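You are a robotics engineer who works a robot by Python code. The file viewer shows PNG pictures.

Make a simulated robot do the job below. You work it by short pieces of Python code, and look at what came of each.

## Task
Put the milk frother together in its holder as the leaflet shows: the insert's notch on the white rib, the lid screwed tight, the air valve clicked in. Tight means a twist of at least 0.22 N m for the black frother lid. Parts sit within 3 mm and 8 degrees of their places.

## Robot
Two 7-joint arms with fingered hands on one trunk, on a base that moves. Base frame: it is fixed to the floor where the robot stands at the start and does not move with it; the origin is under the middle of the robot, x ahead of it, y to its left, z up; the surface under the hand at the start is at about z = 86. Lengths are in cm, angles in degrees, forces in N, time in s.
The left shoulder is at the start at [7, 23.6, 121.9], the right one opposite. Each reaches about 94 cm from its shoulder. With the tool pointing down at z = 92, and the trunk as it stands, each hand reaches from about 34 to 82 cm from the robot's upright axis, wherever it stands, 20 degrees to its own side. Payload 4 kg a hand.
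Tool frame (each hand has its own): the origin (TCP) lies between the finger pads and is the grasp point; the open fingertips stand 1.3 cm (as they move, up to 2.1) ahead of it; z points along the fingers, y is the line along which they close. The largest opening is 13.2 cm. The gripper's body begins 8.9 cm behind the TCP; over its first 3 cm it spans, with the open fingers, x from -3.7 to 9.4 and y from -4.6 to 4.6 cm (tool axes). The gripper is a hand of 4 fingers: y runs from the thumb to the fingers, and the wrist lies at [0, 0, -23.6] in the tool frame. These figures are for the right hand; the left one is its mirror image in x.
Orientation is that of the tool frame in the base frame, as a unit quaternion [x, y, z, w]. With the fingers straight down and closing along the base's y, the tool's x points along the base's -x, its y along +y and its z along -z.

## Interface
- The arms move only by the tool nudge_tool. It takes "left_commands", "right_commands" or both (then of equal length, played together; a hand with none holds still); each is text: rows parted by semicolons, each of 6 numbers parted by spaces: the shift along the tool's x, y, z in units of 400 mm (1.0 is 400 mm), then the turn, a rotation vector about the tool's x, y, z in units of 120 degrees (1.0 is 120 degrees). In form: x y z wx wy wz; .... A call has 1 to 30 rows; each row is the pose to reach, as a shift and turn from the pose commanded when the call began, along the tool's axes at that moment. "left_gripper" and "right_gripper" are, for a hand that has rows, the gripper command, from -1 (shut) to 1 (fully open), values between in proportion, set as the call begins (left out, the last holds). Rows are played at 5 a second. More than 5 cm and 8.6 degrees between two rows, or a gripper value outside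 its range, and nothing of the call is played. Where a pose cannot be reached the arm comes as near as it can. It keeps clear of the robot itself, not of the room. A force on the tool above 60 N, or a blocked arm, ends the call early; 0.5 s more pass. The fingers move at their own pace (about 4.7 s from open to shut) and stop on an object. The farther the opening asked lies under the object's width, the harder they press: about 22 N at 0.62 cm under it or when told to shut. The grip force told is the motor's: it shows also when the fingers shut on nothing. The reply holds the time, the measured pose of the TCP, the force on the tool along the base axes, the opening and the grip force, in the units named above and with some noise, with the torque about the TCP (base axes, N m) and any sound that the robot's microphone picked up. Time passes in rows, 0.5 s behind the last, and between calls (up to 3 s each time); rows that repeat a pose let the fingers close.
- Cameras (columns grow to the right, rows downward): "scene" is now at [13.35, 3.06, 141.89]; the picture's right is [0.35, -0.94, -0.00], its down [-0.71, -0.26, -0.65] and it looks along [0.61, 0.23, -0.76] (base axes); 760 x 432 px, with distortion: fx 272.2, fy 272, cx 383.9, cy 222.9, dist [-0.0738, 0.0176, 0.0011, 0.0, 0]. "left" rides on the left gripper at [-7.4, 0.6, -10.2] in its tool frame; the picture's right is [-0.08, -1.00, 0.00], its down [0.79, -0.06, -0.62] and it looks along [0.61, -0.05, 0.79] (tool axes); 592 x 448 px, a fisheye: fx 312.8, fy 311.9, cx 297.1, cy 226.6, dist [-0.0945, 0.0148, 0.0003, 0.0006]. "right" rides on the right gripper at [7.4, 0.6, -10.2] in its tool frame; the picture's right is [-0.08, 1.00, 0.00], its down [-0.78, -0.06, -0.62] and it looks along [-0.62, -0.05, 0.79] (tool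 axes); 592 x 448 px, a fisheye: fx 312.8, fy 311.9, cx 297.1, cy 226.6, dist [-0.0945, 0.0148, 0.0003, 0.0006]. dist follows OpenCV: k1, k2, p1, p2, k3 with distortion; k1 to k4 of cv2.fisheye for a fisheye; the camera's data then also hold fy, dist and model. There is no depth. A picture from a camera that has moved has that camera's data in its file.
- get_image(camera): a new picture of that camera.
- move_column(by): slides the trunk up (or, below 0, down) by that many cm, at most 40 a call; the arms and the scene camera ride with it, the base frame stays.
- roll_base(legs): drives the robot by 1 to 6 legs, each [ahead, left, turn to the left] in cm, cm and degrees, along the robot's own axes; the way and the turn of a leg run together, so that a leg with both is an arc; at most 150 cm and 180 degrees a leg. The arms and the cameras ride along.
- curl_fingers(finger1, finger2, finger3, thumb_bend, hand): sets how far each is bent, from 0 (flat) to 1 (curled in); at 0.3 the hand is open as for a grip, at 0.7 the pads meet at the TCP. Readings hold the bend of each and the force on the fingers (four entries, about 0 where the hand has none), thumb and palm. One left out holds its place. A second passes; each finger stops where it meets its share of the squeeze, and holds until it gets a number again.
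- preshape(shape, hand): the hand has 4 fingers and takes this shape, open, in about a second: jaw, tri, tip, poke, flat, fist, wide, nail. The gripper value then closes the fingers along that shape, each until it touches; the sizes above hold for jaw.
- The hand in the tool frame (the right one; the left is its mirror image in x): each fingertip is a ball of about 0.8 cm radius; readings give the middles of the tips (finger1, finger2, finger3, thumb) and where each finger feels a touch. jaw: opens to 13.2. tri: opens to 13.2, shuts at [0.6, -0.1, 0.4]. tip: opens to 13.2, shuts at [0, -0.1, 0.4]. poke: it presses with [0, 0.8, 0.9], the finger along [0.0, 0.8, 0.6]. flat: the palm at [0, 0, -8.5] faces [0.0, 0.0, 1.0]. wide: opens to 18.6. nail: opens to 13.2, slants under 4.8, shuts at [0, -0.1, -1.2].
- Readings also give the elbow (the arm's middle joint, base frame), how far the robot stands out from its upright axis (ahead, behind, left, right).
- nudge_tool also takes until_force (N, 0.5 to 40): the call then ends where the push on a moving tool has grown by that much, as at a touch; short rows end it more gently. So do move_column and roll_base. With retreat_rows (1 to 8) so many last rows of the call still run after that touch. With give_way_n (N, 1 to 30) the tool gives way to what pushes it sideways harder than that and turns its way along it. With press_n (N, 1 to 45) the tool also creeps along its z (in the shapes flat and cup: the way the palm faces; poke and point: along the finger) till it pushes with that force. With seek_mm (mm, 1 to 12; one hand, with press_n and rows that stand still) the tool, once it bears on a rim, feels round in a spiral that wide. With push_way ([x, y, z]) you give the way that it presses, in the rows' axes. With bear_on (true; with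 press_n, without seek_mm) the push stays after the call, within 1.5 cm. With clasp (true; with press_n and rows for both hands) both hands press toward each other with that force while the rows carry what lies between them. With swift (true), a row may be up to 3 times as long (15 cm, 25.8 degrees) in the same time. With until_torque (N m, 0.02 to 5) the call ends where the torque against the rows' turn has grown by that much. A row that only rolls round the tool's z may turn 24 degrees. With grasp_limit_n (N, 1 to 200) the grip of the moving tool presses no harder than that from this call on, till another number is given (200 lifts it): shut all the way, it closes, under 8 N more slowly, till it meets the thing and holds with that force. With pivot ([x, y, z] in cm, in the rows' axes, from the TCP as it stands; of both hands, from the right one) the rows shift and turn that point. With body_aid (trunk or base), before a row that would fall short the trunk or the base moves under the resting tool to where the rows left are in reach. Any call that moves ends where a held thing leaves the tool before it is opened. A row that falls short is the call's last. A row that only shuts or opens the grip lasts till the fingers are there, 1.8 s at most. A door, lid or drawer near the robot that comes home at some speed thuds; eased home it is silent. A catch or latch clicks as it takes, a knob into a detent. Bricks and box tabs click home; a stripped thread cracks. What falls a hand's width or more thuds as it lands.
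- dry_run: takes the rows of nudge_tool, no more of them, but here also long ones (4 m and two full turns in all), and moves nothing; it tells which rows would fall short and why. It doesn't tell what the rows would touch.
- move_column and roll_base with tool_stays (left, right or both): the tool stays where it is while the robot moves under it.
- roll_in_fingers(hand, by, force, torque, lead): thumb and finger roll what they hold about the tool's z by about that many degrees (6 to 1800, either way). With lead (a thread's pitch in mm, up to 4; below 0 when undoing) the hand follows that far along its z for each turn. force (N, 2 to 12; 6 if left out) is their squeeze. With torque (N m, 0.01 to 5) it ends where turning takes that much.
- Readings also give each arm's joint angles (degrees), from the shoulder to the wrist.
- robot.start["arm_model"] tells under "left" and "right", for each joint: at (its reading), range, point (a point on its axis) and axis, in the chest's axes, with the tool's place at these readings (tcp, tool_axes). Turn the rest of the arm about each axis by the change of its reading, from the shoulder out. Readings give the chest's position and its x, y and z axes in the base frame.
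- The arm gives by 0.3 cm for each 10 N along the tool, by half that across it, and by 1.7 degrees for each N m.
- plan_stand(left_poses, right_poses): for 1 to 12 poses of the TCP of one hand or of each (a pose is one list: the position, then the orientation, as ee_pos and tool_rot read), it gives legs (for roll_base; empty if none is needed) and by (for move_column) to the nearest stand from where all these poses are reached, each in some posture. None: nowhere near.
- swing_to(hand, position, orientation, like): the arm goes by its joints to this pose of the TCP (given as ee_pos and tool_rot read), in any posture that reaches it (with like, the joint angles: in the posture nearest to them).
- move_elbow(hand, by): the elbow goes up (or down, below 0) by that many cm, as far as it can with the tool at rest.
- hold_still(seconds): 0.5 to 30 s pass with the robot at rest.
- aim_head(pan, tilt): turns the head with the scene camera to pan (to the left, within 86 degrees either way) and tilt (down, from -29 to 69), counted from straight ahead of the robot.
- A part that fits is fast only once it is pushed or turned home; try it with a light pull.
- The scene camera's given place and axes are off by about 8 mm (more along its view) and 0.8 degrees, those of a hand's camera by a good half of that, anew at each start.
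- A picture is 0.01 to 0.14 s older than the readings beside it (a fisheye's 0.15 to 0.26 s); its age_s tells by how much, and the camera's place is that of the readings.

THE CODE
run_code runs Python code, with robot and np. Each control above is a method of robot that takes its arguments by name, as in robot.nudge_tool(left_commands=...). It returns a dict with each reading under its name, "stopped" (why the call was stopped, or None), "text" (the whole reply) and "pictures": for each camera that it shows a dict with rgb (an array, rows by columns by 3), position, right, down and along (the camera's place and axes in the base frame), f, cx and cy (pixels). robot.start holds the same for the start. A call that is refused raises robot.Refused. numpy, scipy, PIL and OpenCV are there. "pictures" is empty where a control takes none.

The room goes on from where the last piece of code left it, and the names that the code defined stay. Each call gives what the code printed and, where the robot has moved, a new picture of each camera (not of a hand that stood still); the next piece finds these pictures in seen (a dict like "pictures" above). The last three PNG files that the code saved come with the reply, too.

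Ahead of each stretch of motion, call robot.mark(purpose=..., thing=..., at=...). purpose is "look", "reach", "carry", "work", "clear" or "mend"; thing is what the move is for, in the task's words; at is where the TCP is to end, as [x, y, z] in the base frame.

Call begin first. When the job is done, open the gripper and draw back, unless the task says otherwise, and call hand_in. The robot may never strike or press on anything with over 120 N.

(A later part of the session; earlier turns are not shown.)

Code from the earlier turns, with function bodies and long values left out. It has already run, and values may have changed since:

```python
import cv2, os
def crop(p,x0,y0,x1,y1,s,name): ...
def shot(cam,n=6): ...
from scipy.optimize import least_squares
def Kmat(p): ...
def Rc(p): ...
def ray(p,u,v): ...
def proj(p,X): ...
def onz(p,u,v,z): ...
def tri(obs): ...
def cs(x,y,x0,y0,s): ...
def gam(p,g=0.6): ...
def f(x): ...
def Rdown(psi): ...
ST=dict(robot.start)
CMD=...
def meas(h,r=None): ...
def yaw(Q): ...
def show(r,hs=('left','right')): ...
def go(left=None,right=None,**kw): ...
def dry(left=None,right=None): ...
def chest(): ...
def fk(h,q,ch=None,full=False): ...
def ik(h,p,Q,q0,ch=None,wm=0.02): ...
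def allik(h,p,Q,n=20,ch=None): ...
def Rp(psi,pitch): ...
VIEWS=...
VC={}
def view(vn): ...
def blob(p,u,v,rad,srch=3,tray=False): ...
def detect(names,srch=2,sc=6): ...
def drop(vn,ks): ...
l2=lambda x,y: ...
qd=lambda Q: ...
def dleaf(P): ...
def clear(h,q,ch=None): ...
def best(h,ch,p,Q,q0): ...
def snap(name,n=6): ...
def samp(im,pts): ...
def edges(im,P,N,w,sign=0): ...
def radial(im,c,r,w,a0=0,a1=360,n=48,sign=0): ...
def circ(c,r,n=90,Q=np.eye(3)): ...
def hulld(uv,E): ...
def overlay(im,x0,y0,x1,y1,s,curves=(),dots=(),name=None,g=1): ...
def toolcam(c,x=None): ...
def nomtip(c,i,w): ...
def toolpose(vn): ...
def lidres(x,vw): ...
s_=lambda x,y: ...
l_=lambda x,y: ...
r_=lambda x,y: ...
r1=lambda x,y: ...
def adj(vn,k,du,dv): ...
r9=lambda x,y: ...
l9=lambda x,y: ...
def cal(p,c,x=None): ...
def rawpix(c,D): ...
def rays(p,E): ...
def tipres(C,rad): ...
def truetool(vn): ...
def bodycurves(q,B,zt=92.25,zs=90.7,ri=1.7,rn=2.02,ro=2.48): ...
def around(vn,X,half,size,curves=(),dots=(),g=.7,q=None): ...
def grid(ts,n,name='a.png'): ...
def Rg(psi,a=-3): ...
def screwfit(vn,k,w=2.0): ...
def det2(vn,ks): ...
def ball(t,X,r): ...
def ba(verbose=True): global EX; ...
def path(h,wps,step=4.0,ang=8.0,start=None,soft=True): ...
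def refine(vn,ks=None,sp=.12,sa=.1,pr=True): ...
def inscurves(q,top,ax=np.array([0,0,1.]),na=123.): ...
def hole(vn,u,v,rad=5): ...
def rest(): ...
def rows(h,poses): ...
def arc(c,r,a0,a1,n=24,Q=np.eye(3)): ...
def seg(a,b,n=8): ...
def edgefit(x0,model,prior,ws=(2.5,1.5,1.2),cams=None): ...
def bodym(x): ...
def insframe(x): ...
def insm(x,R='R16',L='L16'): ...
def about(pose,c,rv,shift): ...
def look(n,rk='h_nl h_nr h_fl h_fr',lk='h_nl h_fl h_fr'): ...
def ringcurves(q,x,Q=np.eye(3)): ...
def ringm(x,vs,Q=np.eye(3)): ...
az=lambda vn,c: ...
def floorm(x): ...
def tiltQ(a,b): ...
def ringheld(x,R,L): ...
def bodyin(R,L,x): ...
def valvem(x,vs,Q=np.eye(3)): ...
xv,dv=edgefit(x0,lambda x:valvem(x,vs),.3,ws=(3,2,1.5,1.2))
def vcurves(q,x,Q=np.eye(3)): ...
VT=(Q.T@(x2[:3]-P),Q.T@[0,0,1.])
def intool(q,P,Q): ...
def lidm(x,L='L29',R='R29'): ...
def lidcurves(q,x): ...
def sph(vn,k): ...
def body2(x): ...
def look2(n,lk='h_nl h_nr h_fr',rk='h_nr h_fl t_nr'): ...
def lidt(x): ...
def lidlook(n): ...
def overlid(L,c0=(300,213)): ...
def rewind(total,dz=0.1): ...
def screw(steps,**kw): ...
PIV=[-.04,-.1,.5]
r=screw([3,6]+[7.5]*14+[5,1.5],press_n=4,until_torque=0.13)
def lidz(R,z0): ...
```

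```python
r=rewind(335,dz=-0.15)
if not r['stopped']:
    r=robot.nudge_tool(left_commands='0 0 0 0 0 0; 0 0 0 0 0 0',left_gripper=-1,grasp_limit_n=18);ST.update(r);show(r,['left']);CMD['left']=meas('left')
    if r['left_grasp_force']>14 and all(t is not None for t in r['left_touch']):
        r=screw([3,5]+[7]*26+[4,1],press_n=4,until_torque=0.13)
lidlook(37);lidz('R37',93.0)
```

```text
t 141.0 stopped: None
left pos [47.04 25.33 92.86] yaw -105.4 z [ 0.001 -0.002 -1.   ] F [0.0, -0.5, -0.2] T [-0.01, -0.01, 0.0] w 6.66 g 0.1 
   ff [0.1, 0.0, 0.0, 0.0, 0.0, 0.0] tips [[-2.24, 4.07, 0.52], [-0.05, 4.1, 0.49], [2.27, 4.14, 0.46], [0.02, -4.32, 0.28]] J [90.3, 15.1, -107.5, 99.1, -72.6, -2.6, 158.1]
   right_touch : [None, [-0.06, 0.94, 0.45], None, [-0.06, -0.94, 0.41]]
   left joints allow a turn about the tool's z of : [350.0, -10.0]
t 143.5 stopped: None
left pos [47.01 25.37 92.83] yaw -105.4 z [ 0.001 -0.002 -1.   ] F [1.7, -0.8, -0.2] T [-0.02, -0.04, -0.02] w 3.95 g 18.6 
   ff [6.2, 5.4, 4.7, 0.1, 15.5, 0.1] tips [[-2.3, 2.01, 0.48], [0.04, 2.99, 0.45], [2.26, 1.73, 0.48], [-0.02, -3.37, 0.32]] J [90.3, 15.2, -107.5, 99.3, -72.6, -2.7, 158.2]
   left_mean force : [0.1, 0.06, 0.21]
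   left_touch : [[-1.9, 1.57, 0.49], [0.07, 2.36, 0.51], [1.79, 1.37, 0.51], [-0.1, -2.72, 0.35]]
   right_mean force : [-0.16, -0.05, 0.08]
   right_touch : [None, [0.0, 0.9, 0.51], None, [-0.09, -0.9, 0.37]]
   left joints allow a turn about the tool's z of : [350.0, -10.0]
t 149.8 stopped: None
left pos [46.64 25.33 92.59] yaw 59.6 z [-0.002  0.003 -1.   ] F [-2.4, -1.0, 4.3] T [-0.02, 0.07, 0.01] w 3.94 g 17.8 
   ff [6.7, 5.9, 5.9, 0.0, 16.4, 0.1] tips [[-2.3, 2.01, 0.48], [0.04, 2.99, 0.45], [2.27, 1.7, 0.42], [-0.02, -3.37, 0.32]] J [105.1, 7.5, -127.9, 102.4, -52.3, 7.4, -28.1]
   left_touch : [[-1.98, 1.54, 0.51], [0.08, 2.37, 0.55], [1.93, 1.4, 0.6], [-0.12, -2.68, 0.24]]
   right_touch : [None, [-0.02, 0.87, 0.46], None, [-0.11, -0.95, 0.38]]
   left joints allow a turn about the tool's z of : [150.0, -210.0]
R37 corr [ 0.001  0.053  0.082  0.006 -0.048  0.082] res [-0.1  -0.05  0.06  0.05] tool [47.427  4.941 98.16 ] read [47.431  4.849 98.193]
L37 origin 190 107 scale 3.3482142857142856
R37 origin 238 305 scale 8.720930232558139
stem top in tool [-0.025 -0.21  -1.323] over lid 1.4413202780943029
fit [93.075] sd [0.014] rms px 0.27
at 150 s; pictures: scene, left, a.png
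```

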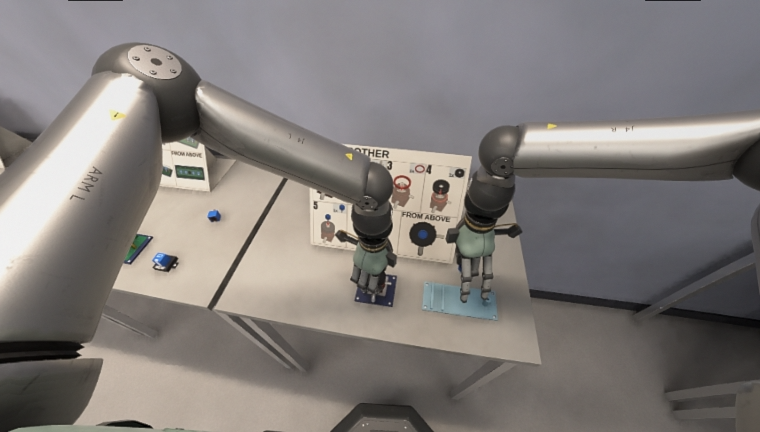

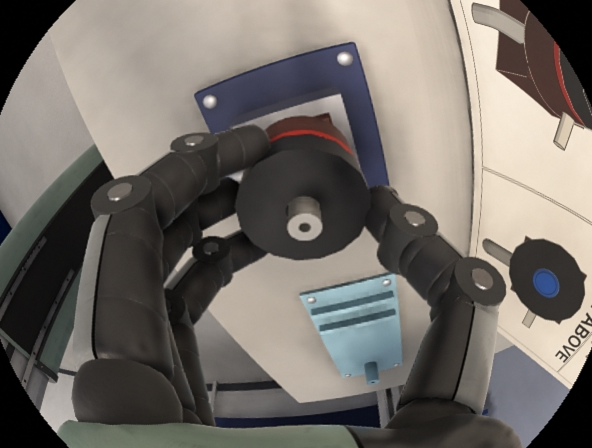

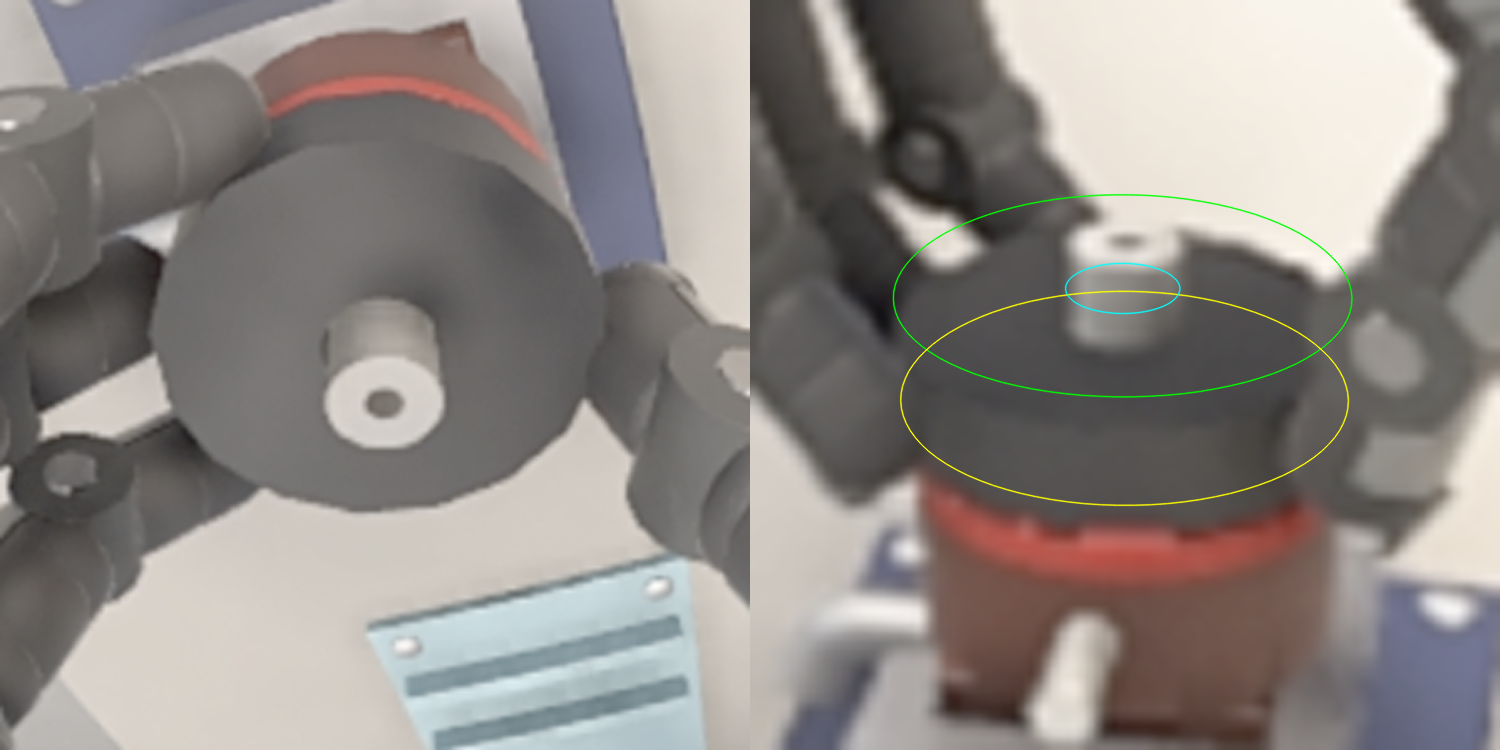

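```python
PIV=[-.07,-.18,.5]
r=screw([3,5]+[6]*22+[3,1],press_n=4,until_torque=0.13)
lidlook(38);lidz('R38',92.97)
```

```text
t 155.3 stopped: None
left pos [47.   25.44 92.64] yaw -84.6 z [ 0.  0. -1.] F [-0.9, 1.3, 3.5] T [-0.02, 0.0, 0.04] w 3.93 g 17.9 
   ff [6.0, 6.7, 5.3, 0.0, 18.1, 0.1] tips [[-2.3, 2.01, 0.48], [0.01, 2.78, 0.46], [2.27, 1.7, 0.42], [-0.02, -3.37, 0.32]] J [117.5, -5.4, -147.3, 104.3, -27.2, 14.6, -161.1]
   left_touch : [[-1.89, 1.49, 0.54], [0.14, 2.37, 0.46], [1.86, 1.38, 0.45], [-0.11, -2.85, 0.28]]
   right_touch : [None, [0.0, 0.9, 0.55], None, [-0.1, -0.84, 0.41]]
   left joints allow a turn about the tool's z of : [10.0, -350.0]
R38 corr [-0.044  0.071  0.125 -0.01  -0.045  0.041] res [-0.06 -0.03  0.02  0.05] tool [47.438  4.945 98.163] read [47.402  4.805 98.219]
L38 origin 186 108 scale 3.3185840707964602
R38 origin 238 305 scale 8.720930232558139
stem top in tool [-0.025 -0.188 -1.472] over lid 1.5903358271326273
fit [92.98] sd [0.015] rms px 0.57
at 155 s; pictures: scene, left, a.png
```

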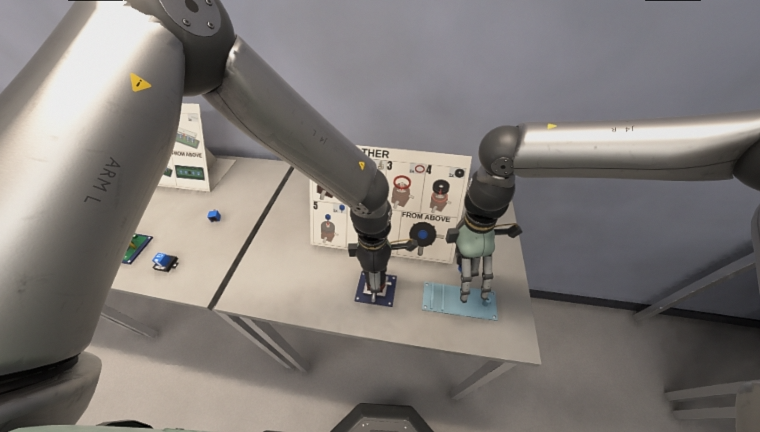

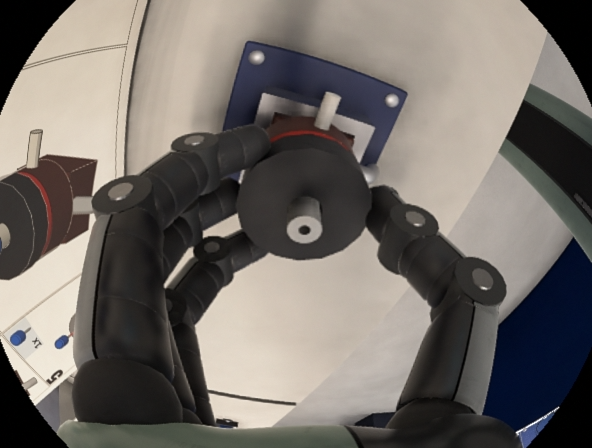

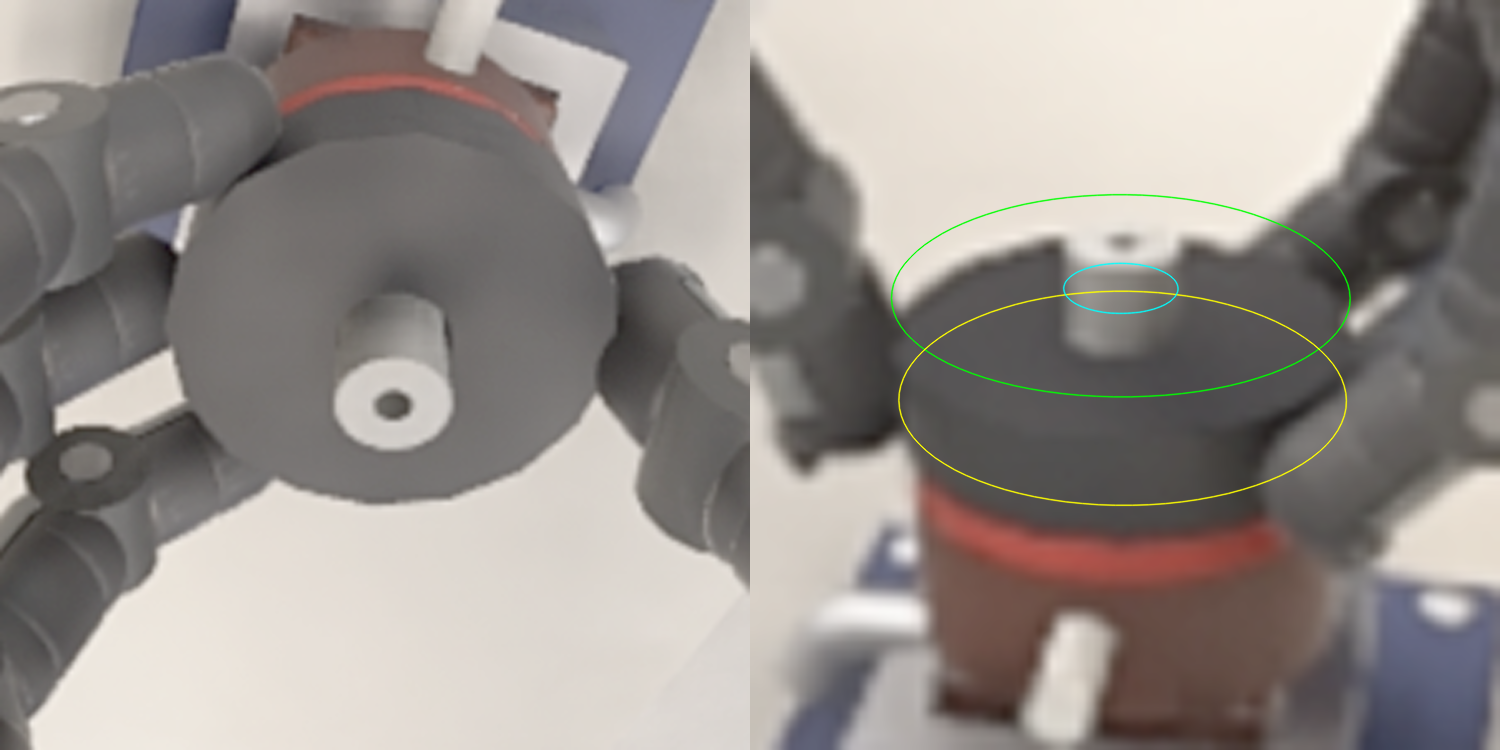

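```python
def rewind(total,sh):
    n=int(np.ceil((total-52)/23));st=[0,0,0,8,16]+[(total-52)/n]*n+[16,8,3,1];a=np.cumsum(st)
    r=robot.nudge_tool(left_commands='; '.join('%.5f %.5f %.5f 0 0 %.5f'%(*(np.array(sh)/40*(i>=2)),-t/120) for i,t in enumerate(a)),left_gripper=0.0);ST.update(r);show(r,['left']);return r
r=rewind(265,[-.1,-.2,-.2])
PIV=[-.02,-.06,.5]
if not r['stopped']:
    r=robot.nudge_tool(left_commands='0 0 0 0 0 0; 0 0 0 0 0 0',left_gripper=-1,grasp_limit_n=18);ST.update(r);show(r,['left']);CMD['left']=meas('left')
    if r['left_grasp_force']>14 and all(t is not None for t in r['left_touch']):
        T=np.array(r['left_touch']);s=least_squares(lambda x:np.linalg.norm(T[:,:2]-x[:2],axis=1)-x[2]+np.array([0,0,0,.03]),[0,0,2.5]);print(s.x);PIV=[float(s.x[0]),float(s.x[1]),.5]
        r=screw([2,4]+[5]*26+[3,1],press_n=4,until_torque=0.13)
lidlook(39);lidz('R39',92.9)
```

```text
t 160.4 stopped: None
left pos [46.85 25.37 92.61] yaw -179.5 z [-0.002 -0.    -1.   ] F [0.4, -0.4, -0.2] T [0.0, 0.03, -0.01] w 6.6 g 0.1 
   ff [0.0, 0.0, 0.1, 0.1, 0.1, 0.0] tips [[-2.28, 4.13, 0.46], [-0.07, 4.1, 0.53], [2.3, 4.08, 0.55], [0.01, -4.29, 0.33]] J [89.9, 14.9, -107.6, 98.7, -72.7, -2.9, 83.9]
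   right_touch : [None, [0.0, 0.91, 0.58], None, [-0.12, -0.9, 0.44]]
   left joints allow a turn about the tool's z of : [270.0, -90.0]
t 162.6 stopped: None
left pos [46.84 25.35 92.61] yaw -179.7 z [-0.004  0.002 -1.   ] F [0.8, -0.3, -0.5] T [0.01, -0.01, 0.02] w 3.89 g 17.8 
   ff [6.1, 4.9, 4.2, 0.0, 15.9, 0.1] tips [[-2.3, 2.21, 0.52], [0.09, 3.08, 0.48], [2.33, 2.01, 0.46], [-0.07, -3.22, 0.31]] J [89.9, 14.9, -107.5, 98.9, -72.7, -2.9, 83.9]
   left_mean force : [0.0, -0.14, 0.18]
   left_touch : [[-1.96, 1.88, 0.54], [-0.02, 2.58, 0.5], [1.79, 1.64, 0.57], [0.08, -2.45, 0.27]]
   right_mean force : [-0.13, 0.24, -0.04]
   right_touch : [None, [-0.03, 0.94, 0.56], None, [-0.12, -0.95, 0.37]]
   left joints allow a turn about the tool's z of : [270.0, -90.0]
[-0.195  0.047  2.543]
t 167.3 stopped: stopped in row 21 (left hand): the torque grew by the amount asked; the commanded pose is now the measured one
left pos [46.64 25.08 92.55] yaw 87.6 z [-0.001  0.004 -1.   ] F [-0.1, 1.6, -1.1] T [0.04, -0.03, 0.01] w 3.81 g 17.6 
   ff [6.9, 5.8, 5.1, 0.1, 17.3, 0.1] tips [[-2.3, 2.21, 0.52], [0.09, 3.08, 0.48], [2.33, 2.01, 0.46], [-0.07, -3.22, 0.31]] J [96.8, 11.9, -116.9, 100.1, -64.0, 2.2, -5.2]
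   left_touch : [[-1.97, 1.67, 0.46], [0.06, 2.57, 0.47], [1.77, 1.59, 0.44], [0.0, -2.44, 0.33]]
   right_touch : [None, [0.0, 0.87, 0.47], None, [-0.1, -0.92, 0.32]]
   left joints allow a turn about the tool's z of : [180.0, -180.0]
   stopped in row 21 (left hand) : the torque grew by the amount asked; the commanded pose is now the measured one
R39 corr [-0.012  0.01   0.081 -0.002 -0.01   0.004] res [-0.   -0.02 -0.01  0.03] tool [47.464  4.965 98.142] read [47.459  4.906 98.2  ]
L39 origin 187 103 scale 3.3185840707964602
R39 origin 238 305 scale 8.720930232558139
stem top in tool [-0.025 -0.065 -1.406] over lid 1.5243615647821938
fit [92.924] sd [0.016] rms px 0.58
at 167 s; pictures: scene, left, a.png
```

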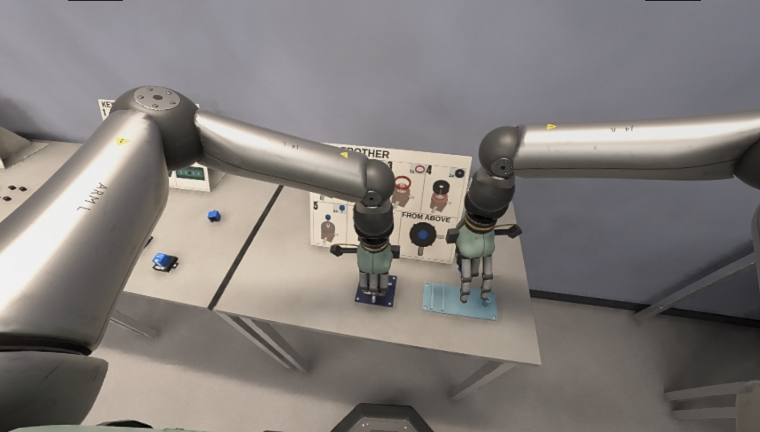

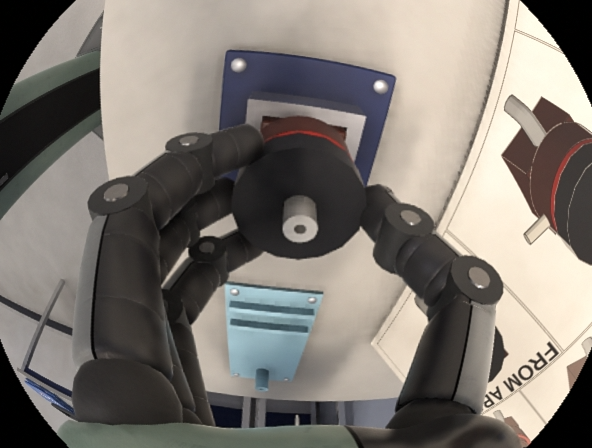

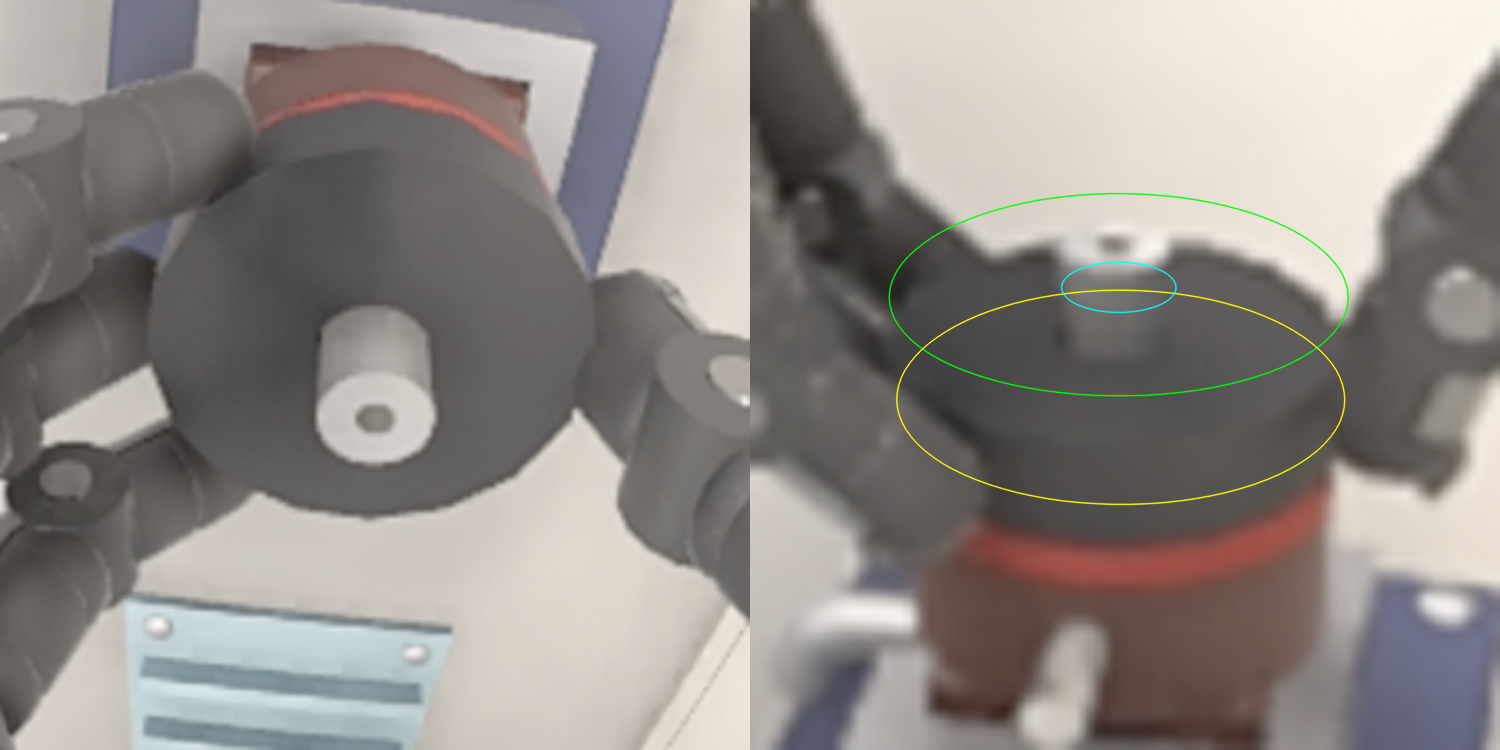

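```python
PIV=[-.1,0,.5]
r=screw([1.0]*30,press_n=4,until_torque=0.31)
lidlook(40);lidz('R40',92.9)
```

```text
t 169.6 stopped: stopped in row 7 (left hand): the torque grew by the amount asked; the commanded pose is now the measured one
left pos [46.65 25.11 92.54] yaw 82.6 z [ 0.005  0.007 -1.   ] F [-0.8, 2.0, 1.0] T [0.06, 0.05, 0.1] w 3.88 g 17.7 
   ff [7.5, 5.7, 5.0, 0.0, 17.0, 0.0] tips [[-2.3, 2.21, 0.52], [0.09, 3.08, 0.48], [2.33, 2.01, 0.46], [-0.07, -3.22, 0.31]] J [97.3, 11.6, -117.5, 100.5, -63.5, 2.0, -9.7]
   left_touch : [[-1.94, 1.72, 0.47], [0.01, 2.52, 0.49], [1.76, 1.59, 0.45], [0.05, -2.49, 0.32]]
   right_touch : [None, [0.02, 0.91, 0.5], None, [-0.13, -0.95, 0.41]]
   left joints allow a turn about the tool's z of : [170.0, -190.0]
   stopped in row 7 (left hand) : the torque grew by the amount asked; the commanded pose is now the measured one
R40 corr [-0.017  0.001  0.08  -0.001 -0.008 -0.001] res [ 0.   -0.02 -0.01  0.03] tool [47.477  4.967 98.137] read [47.467  4.916 98.2  ]
L40 origin 183 101 scale 3.289473684210526
R40 origin 238 305 scale 8.720930232558139
stem top in tool [-0.025 -0.02  -1.377] over lid 1.4948456969526007
fit [92.916] sd [0.015] rms px 0.53
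at 170 s; pictures: scene, left, a.png
```

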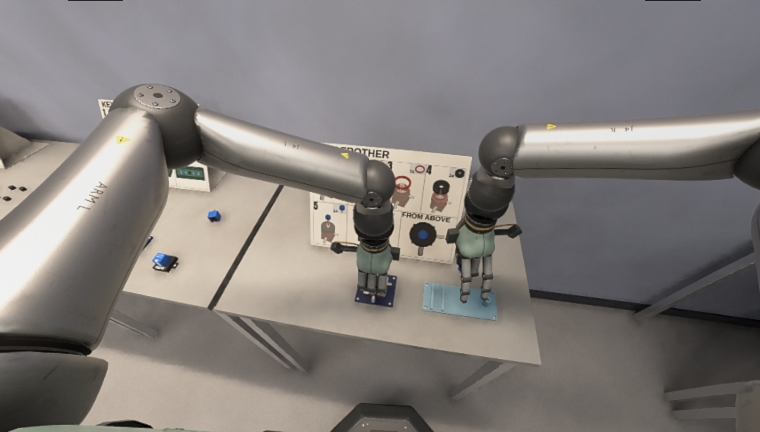

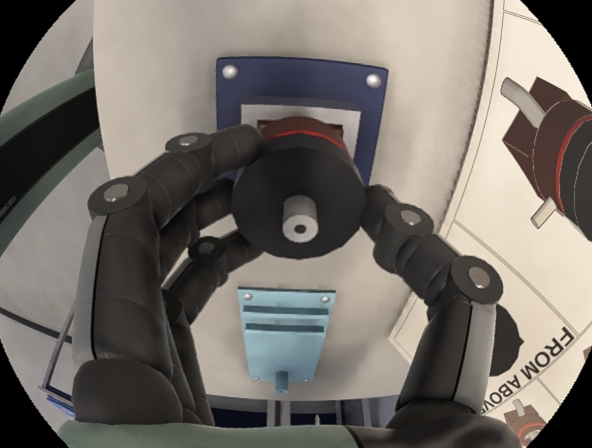

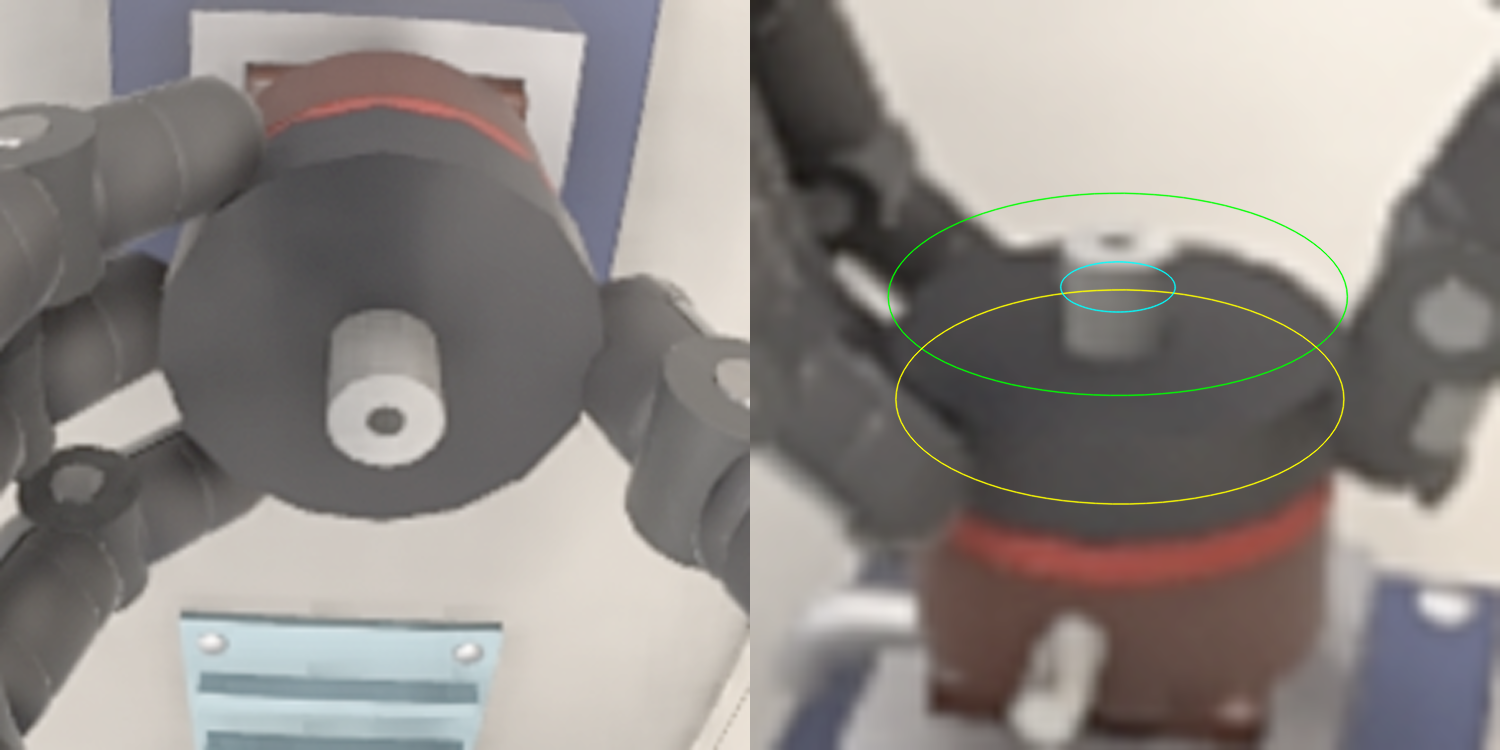

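```python
P,Q=CMD['left']
robot.mark(purpose="clear",thing="black frother lid",at=[48,39.5,96])
pl=[(P,Q),(P,Q)]+path('left',[(P+[0,0,3.2],Q),(P+[.3,3,4.8],Rdown(83.5)),([48,39.5,96],Rdown(85))],step=2.8,soft=False)
r=go(left=pl,left_gripper=0.1)
# pin tip in the right tool frame
t=toolcam('right');im=VIEWS['R40'][1]['rgb']
cams={'R40':t}
def valvet(x):
    Q=tiltQ(x[7],x[8])@np.diag([1.,-1,-1]);return valvem(x,[('R40',-4,True)],Q)
xvt,dv=edgefit([*VT[0],*xv[3:],2.8,0],valvet,np.array([.2,.2,.05,.005,.005,.005,.005,3,3]),cams=cams)
Qv=tiltQ(*xvt[7:])@np.diag([1.,-1,-1]);print(Qv[:,2],VT)
overlay(im,275,160,340,240,12,vcurves(t,xvt,Qv),dots=[proj(t,[xvt[:3]-Qv[:,2]*d for d in(2.5,3,3.5,4)])],name='a.png');
```

```text
t 173.8 stopped: None
left pos [48.03 39.38 95.8 ] yaw 84.6 z [-0.    -0.006 -1.   ] F [-0.3, 1.0, 0.0] T [0.0, 0.01, 0.03] w 7.31 g 0.0 
   ff [0.0, 0.0, 0.0, 0.0, 0.0, 0.0] tips [[-2.31, 4.42, 0.49], [0.04, 4.57, 0.53], [2.3, 4.4, 0.51], [-0.04, -4.6, 0.4]] J [104.0, 33.6, -121.3, 110.3, -63.9, 3.0, -21.2]
   right_touch : [None, [0.02, 0.88, 0.53], None, [-0.03, -0.89, 0.42]]
   left joints allow a turn about the tool's z of : [160.0, -200.0]
fit [-0.037  0.118 -0.339  0.707  0.875  0.299  1.358  3.244  0.256] sd [0.032 0.004 0.045 0.005 0.004 0.005 0.005 0.389 0.497] rms px 0.33
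[-0.004  0.057 -0.998] (array([-0.026,  0.138, -0.406]), array([-0.001,  0.049, -0.999]))
at 174 s; pictures: scene, left, a.png
```

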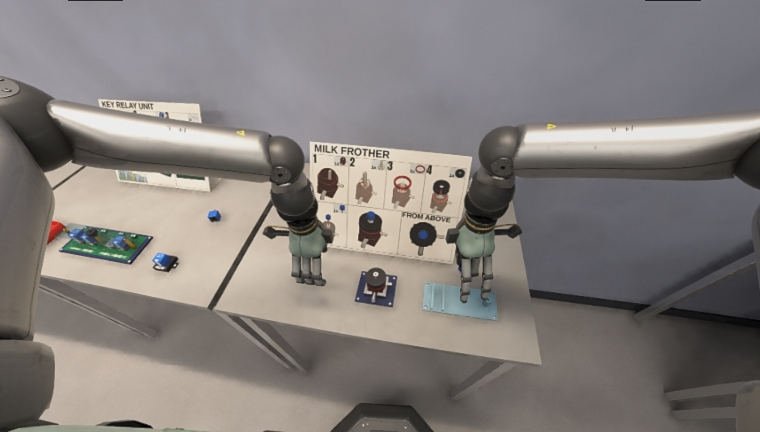

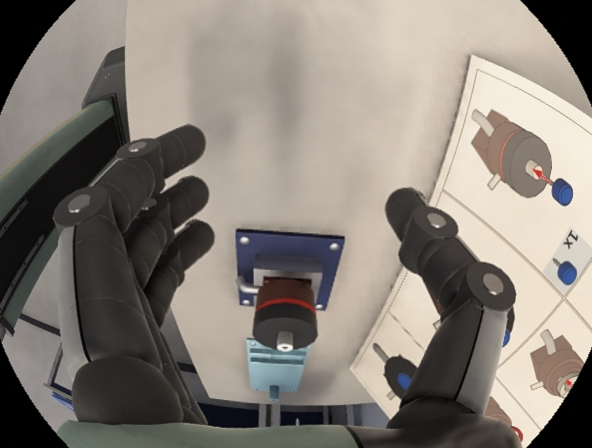

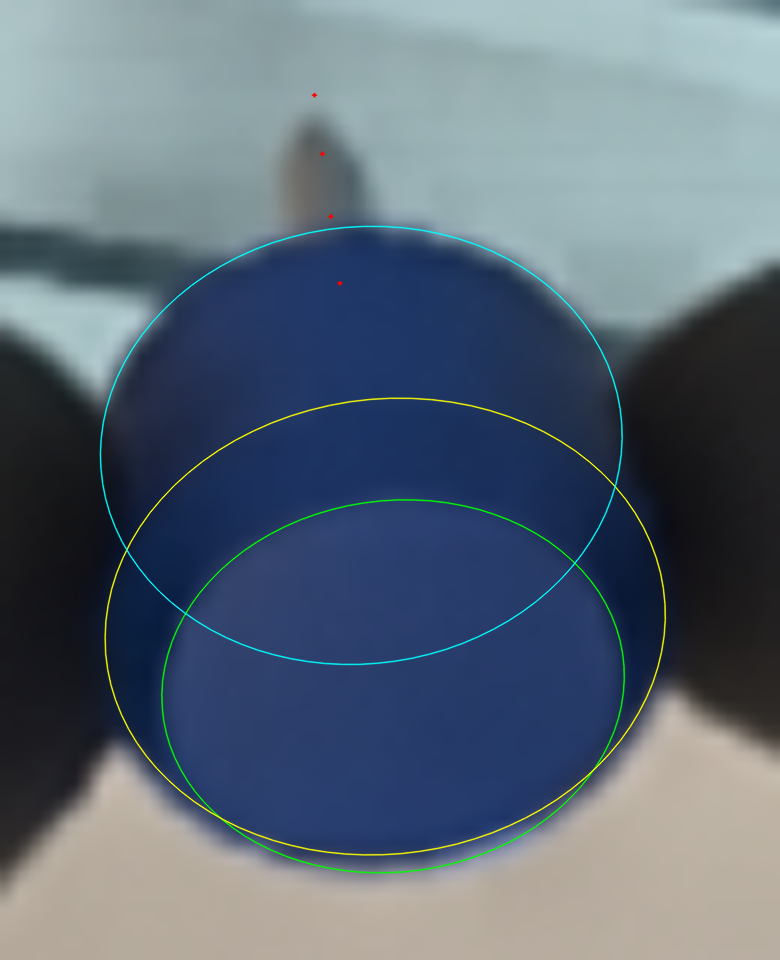

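```python
snap('L41');VC['L41']=np.zeros(6);det2('L41','h_nl h_fl h_fr');refine('L41');c=hole('L41',285,347,1.8);S41=onz(view('L41'),*c,94.08);print(c,S41)
TIP=xvt[:3]-Qv[:,2]*3.75
CMD['right']=(truetool('R40')[0],CMD['right'][1]);P,Q=CMD['right'];tgt=S41+[0,0,.7]-Q@TIP
robot.mark(purpose="carry",thing="air valve",at=list(tgt-[0,0,3]))
pr=path('right',[([47.1,17,99.5],Q),(tgt+[0,-1.2,1],Q),(tgt,Q)],step=2.5)
r=go(right=pr+[pr[-1]])
R,L=look(42,'h_nr h_fr h_nl h_fl t_nl t_fl','h_nl h_fl h_fr')
grid([around(R,S41+[0,0,1],2.2,750,g=.6),around(L,S41+[0,0,1.8],3.2,750,g=.7)],2)
```

```text
L41 corr [ 0.05  -0.026 -0.102 -0.005  0.02   0.024] res [-0.06 -0.14  0.06  0.08  0.02  0.05] tool [48.056 39.41  95.737] read [48.    39.328 95.673]
[284.732 347.33 ] [46.862 25.336 94.08 ]
t 177.4 stopped: None
right pos [46.77 25.09 98.16] yaw 100.5 z [-0.05  -0.007 -0.999] F [-0.4, 0.6, 0.2] T [0.02, 0.01, -0.02] w 1.22 g 6.9 
   ff [0.1, 6.8, 0.1, 0.0, 6.8, 0.0] tips [[2.27, 7.8, 0.32], [0.02, 1.54, 0.56], [-2.34, 7.69, 0.44], [0.05, -1.64, 0.36]] J [101.6, 3.5, -112.2, 93.8, -68.3, 12.8, -10.5]
   right_touch : [None, [0.0, 0.84, 0.45], None, [-0.09, -0.88, 0.37]]
   right joints allow a turn about the tool's z of : [190.0, -180.0]
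R42 corr [ 0.009  0.063  0.013 -0.046  0.021 -0.001] res [-0.34 -0.13  0.11  0.11  2.9   5.2  -0.16 -0.33] tool [46.742 25.221 98.298] read [46.761 25.157 98.263]
L42 corr [-0.017  0.058 -0.001 -0.02  -0.039  0.038] res [ 0.05  0.03  0.15 -0.04 -0.55  0.04] tool [48.086 39.4   95.785] read [48.113 39.447 95.746]
R42 origin 248 125 scale 7.8125
L42 origin 239 323 scale 8.522727272727273
at 177 s; pictures: scene, right, d.png, a.png
```

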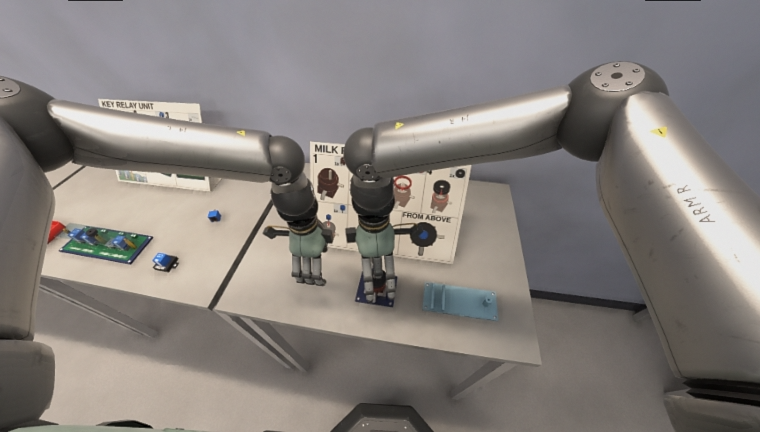

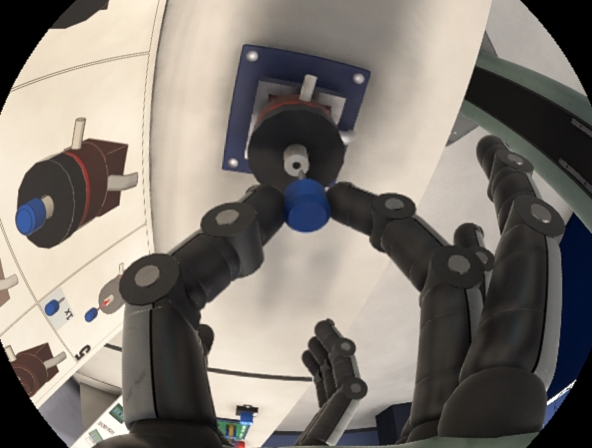

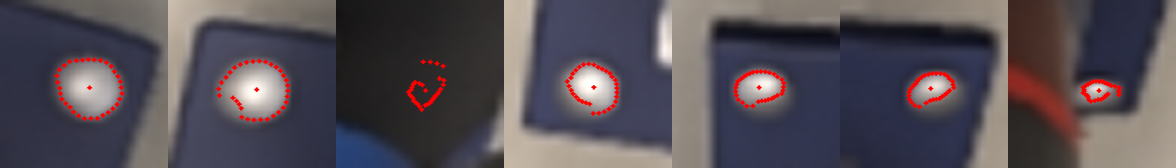

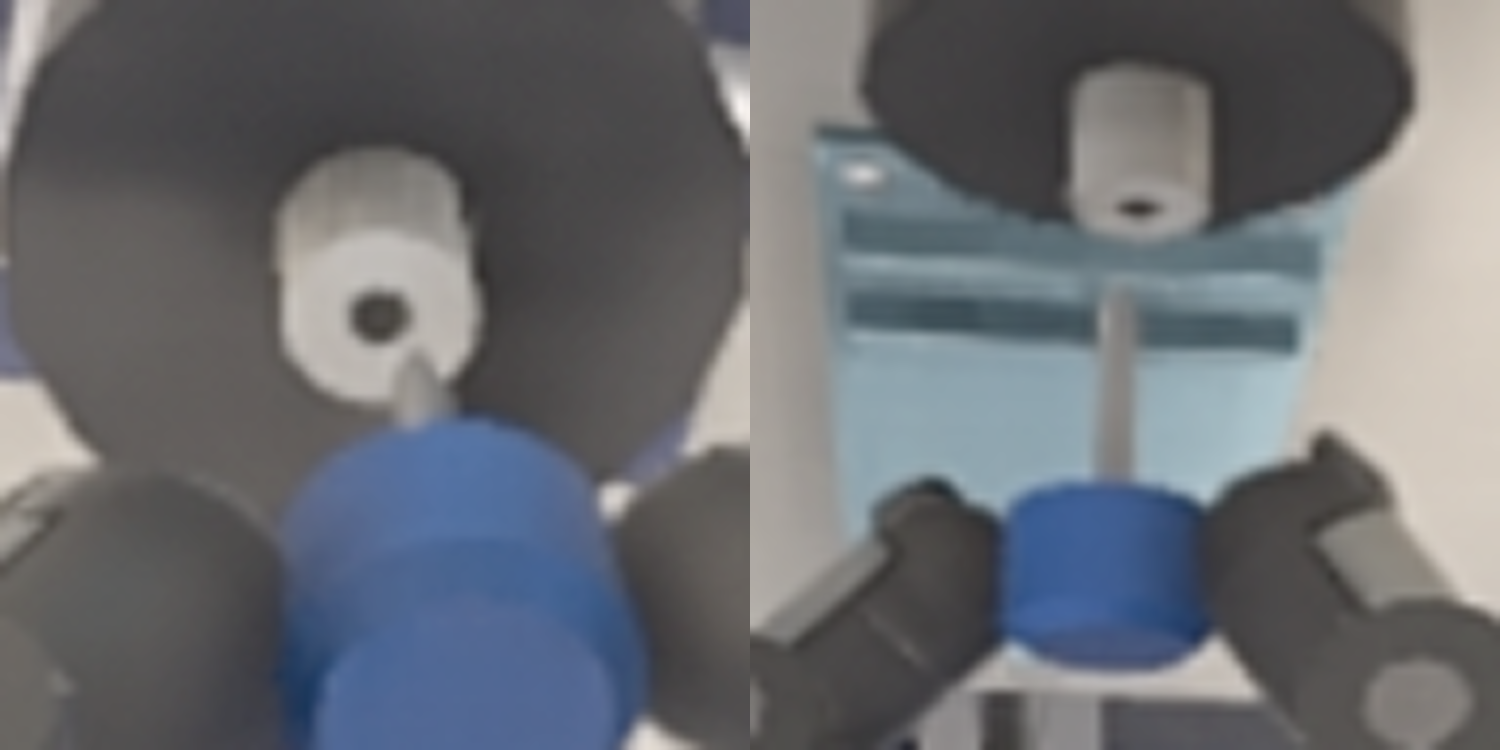

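```python
drop('R42','h_nl');refine('R42')
def holeE(vn,X):
    q=view(vn);c0=proj(q,X)[0];C=proj(q,circ(X,.19,24))-c0;N=C/np.linalg.norm(C,axis=1)[:,None];g=cv2.GaussianBlur(q['rgb'].astype(np.float32).mean(2),(0,0),1.2)
    x0,y0=int(round(c0[0]))-3,int(round(c0[1]))-2;w=g[y0:y0+5,x0:x0+7];j,i=np.unravel_index(w.argmin(),w.shape);c=np.array([x0+i,y0+j],float)
    for it in range(3): E,gg=edges(q['rgb'],c+C,N,1.2,1);c=E.mean(0)-C.mean(0)
    return c
HOLE,e=tri([(view(v),*holeE(v,S41)) for v in('R42','L42')]);print('hole',HOLE,e)
tipX,e=tri([(view('R42'),*cs(416,350,248,125,7.8125)),(view('L42'),*cs(1121-750,283,239,323,8.5227))]);print('tip',tipX,e)
def valvew(x,R,L,pin=(1.95,3.2),rp=True):
    Q=tiltQ(x[7],x[8]);c=np.array(x[:3]);ax=Q[:,2];out=valvem(x,[(R,az(R,c),True)],Q);a=az(L,c)
    out+=[(L,arc(c-ax*x[6],x[4],a-60,a+60,16,Q)),(L,arc(c,x[3],a+130,a+230,12,Q)),(L,arc(c,x[3],a-50,a+50,12,Q))]
    for s_ in(-1,1):
        p=arc(c,x[9],a+s_*90,0,1,Q)[0];out.append((L,seg(p-ax*pin[0],p-ax*pin[1],12)))
        if rp: p=arc(c,x[9],az(R,c)+s_*90,0,1,Q)[0];out.append((R,seg(p-ax*3.0,p-ax*3.3,4)))
    return out
P,Q=truetool('R42')
xw,dw=edgefit([*(P+Q@xvt[:3]),*xv[3:],0,0,.15],lambda x:valvew(x,'R42','L42'),np.array([.3,.3,.3,.02,.02,.02,.03,3,3,.05]))
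ax=tiltQ(*xw[7:9])[:,2];print('axis',ax,'tip from fit',xw[:3]-ax*(xw[2]-tipX[2]),'len',xw[2]-tipX[2],'in tool',Q.T@(xw[:3]-P))
grid([around(v,xw[:3]-[0,0,2],3,750,vcurves(view(v),xw,tiltQ(*xw[7:9]))+[proj(view(v),seg(HOLE,HOLE+[0,0,4.5]))],dw[v],g=.7) for v in('R42','L42')],2)
```

```text
R42 corr [ 0.006  0.039  0.071 -0.019 -0.012  0.012] res [-0.01 -0.07  0.14  0.12 -0.13 -0.02] tool [46.747 25.233 98.233] read [46.761 25.157 98.263]
hole [46.854 25.366 94.105] [array([0., 0.]), array([ 0., -0.])]
tip [46.691 25.218 94.823] [array([-0.2, -0. ]), array([-0.1,  0. ])]
fit [46.639 25.267 98.552  0.71   0.867  0.29   1.333 -1.191 -0.798  0.16 ] sd [0.004 0.006 0.007 0.004 0.006 0.015 0.012 0.426 0.144 0.005] rms px 0.35
axis [-0.014  0.021  1.   ] tip from fit [46.691 25.189 94.824] len 3.729703444109262 in tool [-0.052  0.117 -0.314]
R42 origin 231 117 scale 5.208333333333333
L42 origin 239 334 scale 9.146341463414634
at 177 s; pictures: a.png
```

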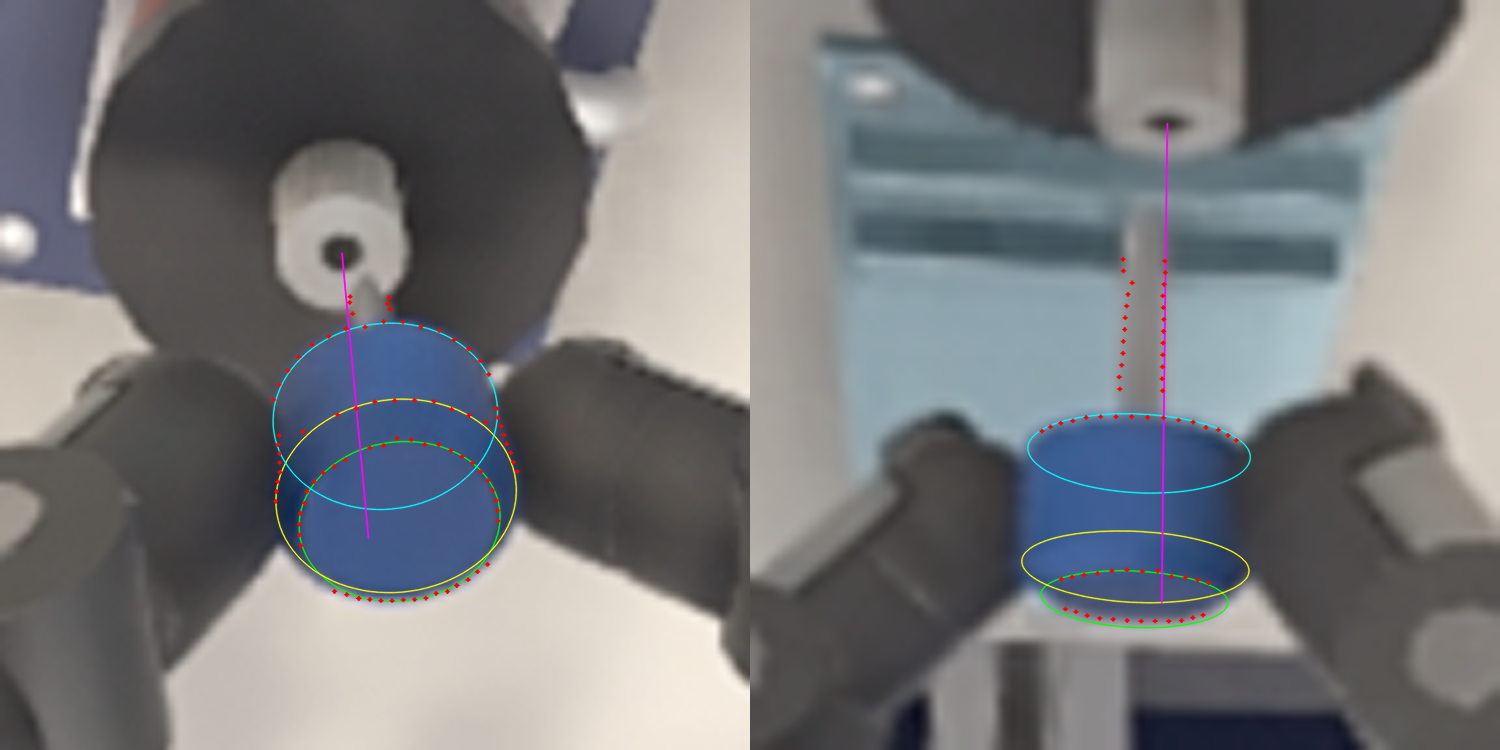

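```python
CMD['right']=(P,CMD['right'][1]);TIP=Q.T@(tipX-P);VTOP=Q.T@(xw[:3]-P);tipuv=cs(416,350,248,125,7.8125)
tg=about(CMD['right'],tipX,[.6,.8,0],[.163,.148,-.53])
r=go(right=path('right',[tg],step=1)+[tg])
R,L=look(43,'h_nr h_fr h_fl','h_nl h_fl h_fr');P,Q=truetool(R)
xw2,dw=edgefit([*(P+Q@VTOP),*xw[3:7],-.4,0,.16],lambda x:valvew(x,R,L),np.array([.3,.3,.3,.005,.005,.005,.005,3,3,.01]))
print('tip by tool',P+Q@TIP-HOLE,'by fit',xw2[:3]-tiltQ(*xw2[7:9])[:,2]*3.73-HOLE,'top',xw2[:3]-HOLE)
grid([around(v,HOLE+[0,0,.4],1.3,750,[proj(view(v),seg(HOLE,HOLE+[0,0,4.5]))],g=.8) for v in(R,L)],2)
```

```text
t 178.4 stopped: None
right pos [46.82 25.23 97.68] yaw 100.6 z [-0.061 -0.001 -0.998] F [0.1, 0.2, -0.4] T [0.03, 0.0, 0.03] w 1.22 g 7.1 
   ff [0.1, 6.7, 0.0, 0.1, 6.7, 0.0] tips [[2.27, 7.8, 0.32], [0.02, 1.54, 0.56], [-2.34, 7.69, 0.44], [0.05, -1.64, 0.36]] J [100.9, 3.4, -112.5, 92.7, -67.7, 13.1, -11.4]
   right_touch : [None, [0.02, 0.86, 0.56], None, [-0.09, -0.9, 0.43]]
   right joints allow a turn about the tool's z of : [190.0, -180.0]
R43 corr [ 0.009 -0.011  0.035 -0.016 -0.041  0.04 ] res [-0.12  0.02  0.43 -0.06 -0.17  0.05] tool [46.954 25.286 97.714] read [46.958 25.27  97.746]
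L43 corr [-0.018  0.078  0.045 -0.023 -0.04   0.051] res [ 0.11 -0.    0.09  0.   -0.62  0.03] tool [48.074 39.373 95.763] read [48.102 39.466 95.747]
fit [46.848 25.326 98.022  0.712  0.867  0.289  1.332 -0.887 -0.048  0.148] sd [0.004 0.006 0.006 0.003 0.003 0.005 0.005 0.416 0.161 0.006] rms px 0.38
tip by tool [ 0.006 -0.064  0.198] by fit [-0.003 -0.098  0.187] top [-0.006 -0.04   3.916]
R43 origin 271 143 scale 12.931034482758621
L43 origin 266 333 scale 20.833333333333332
at 178 s; pictures: scene, right, d.png, a.png
```

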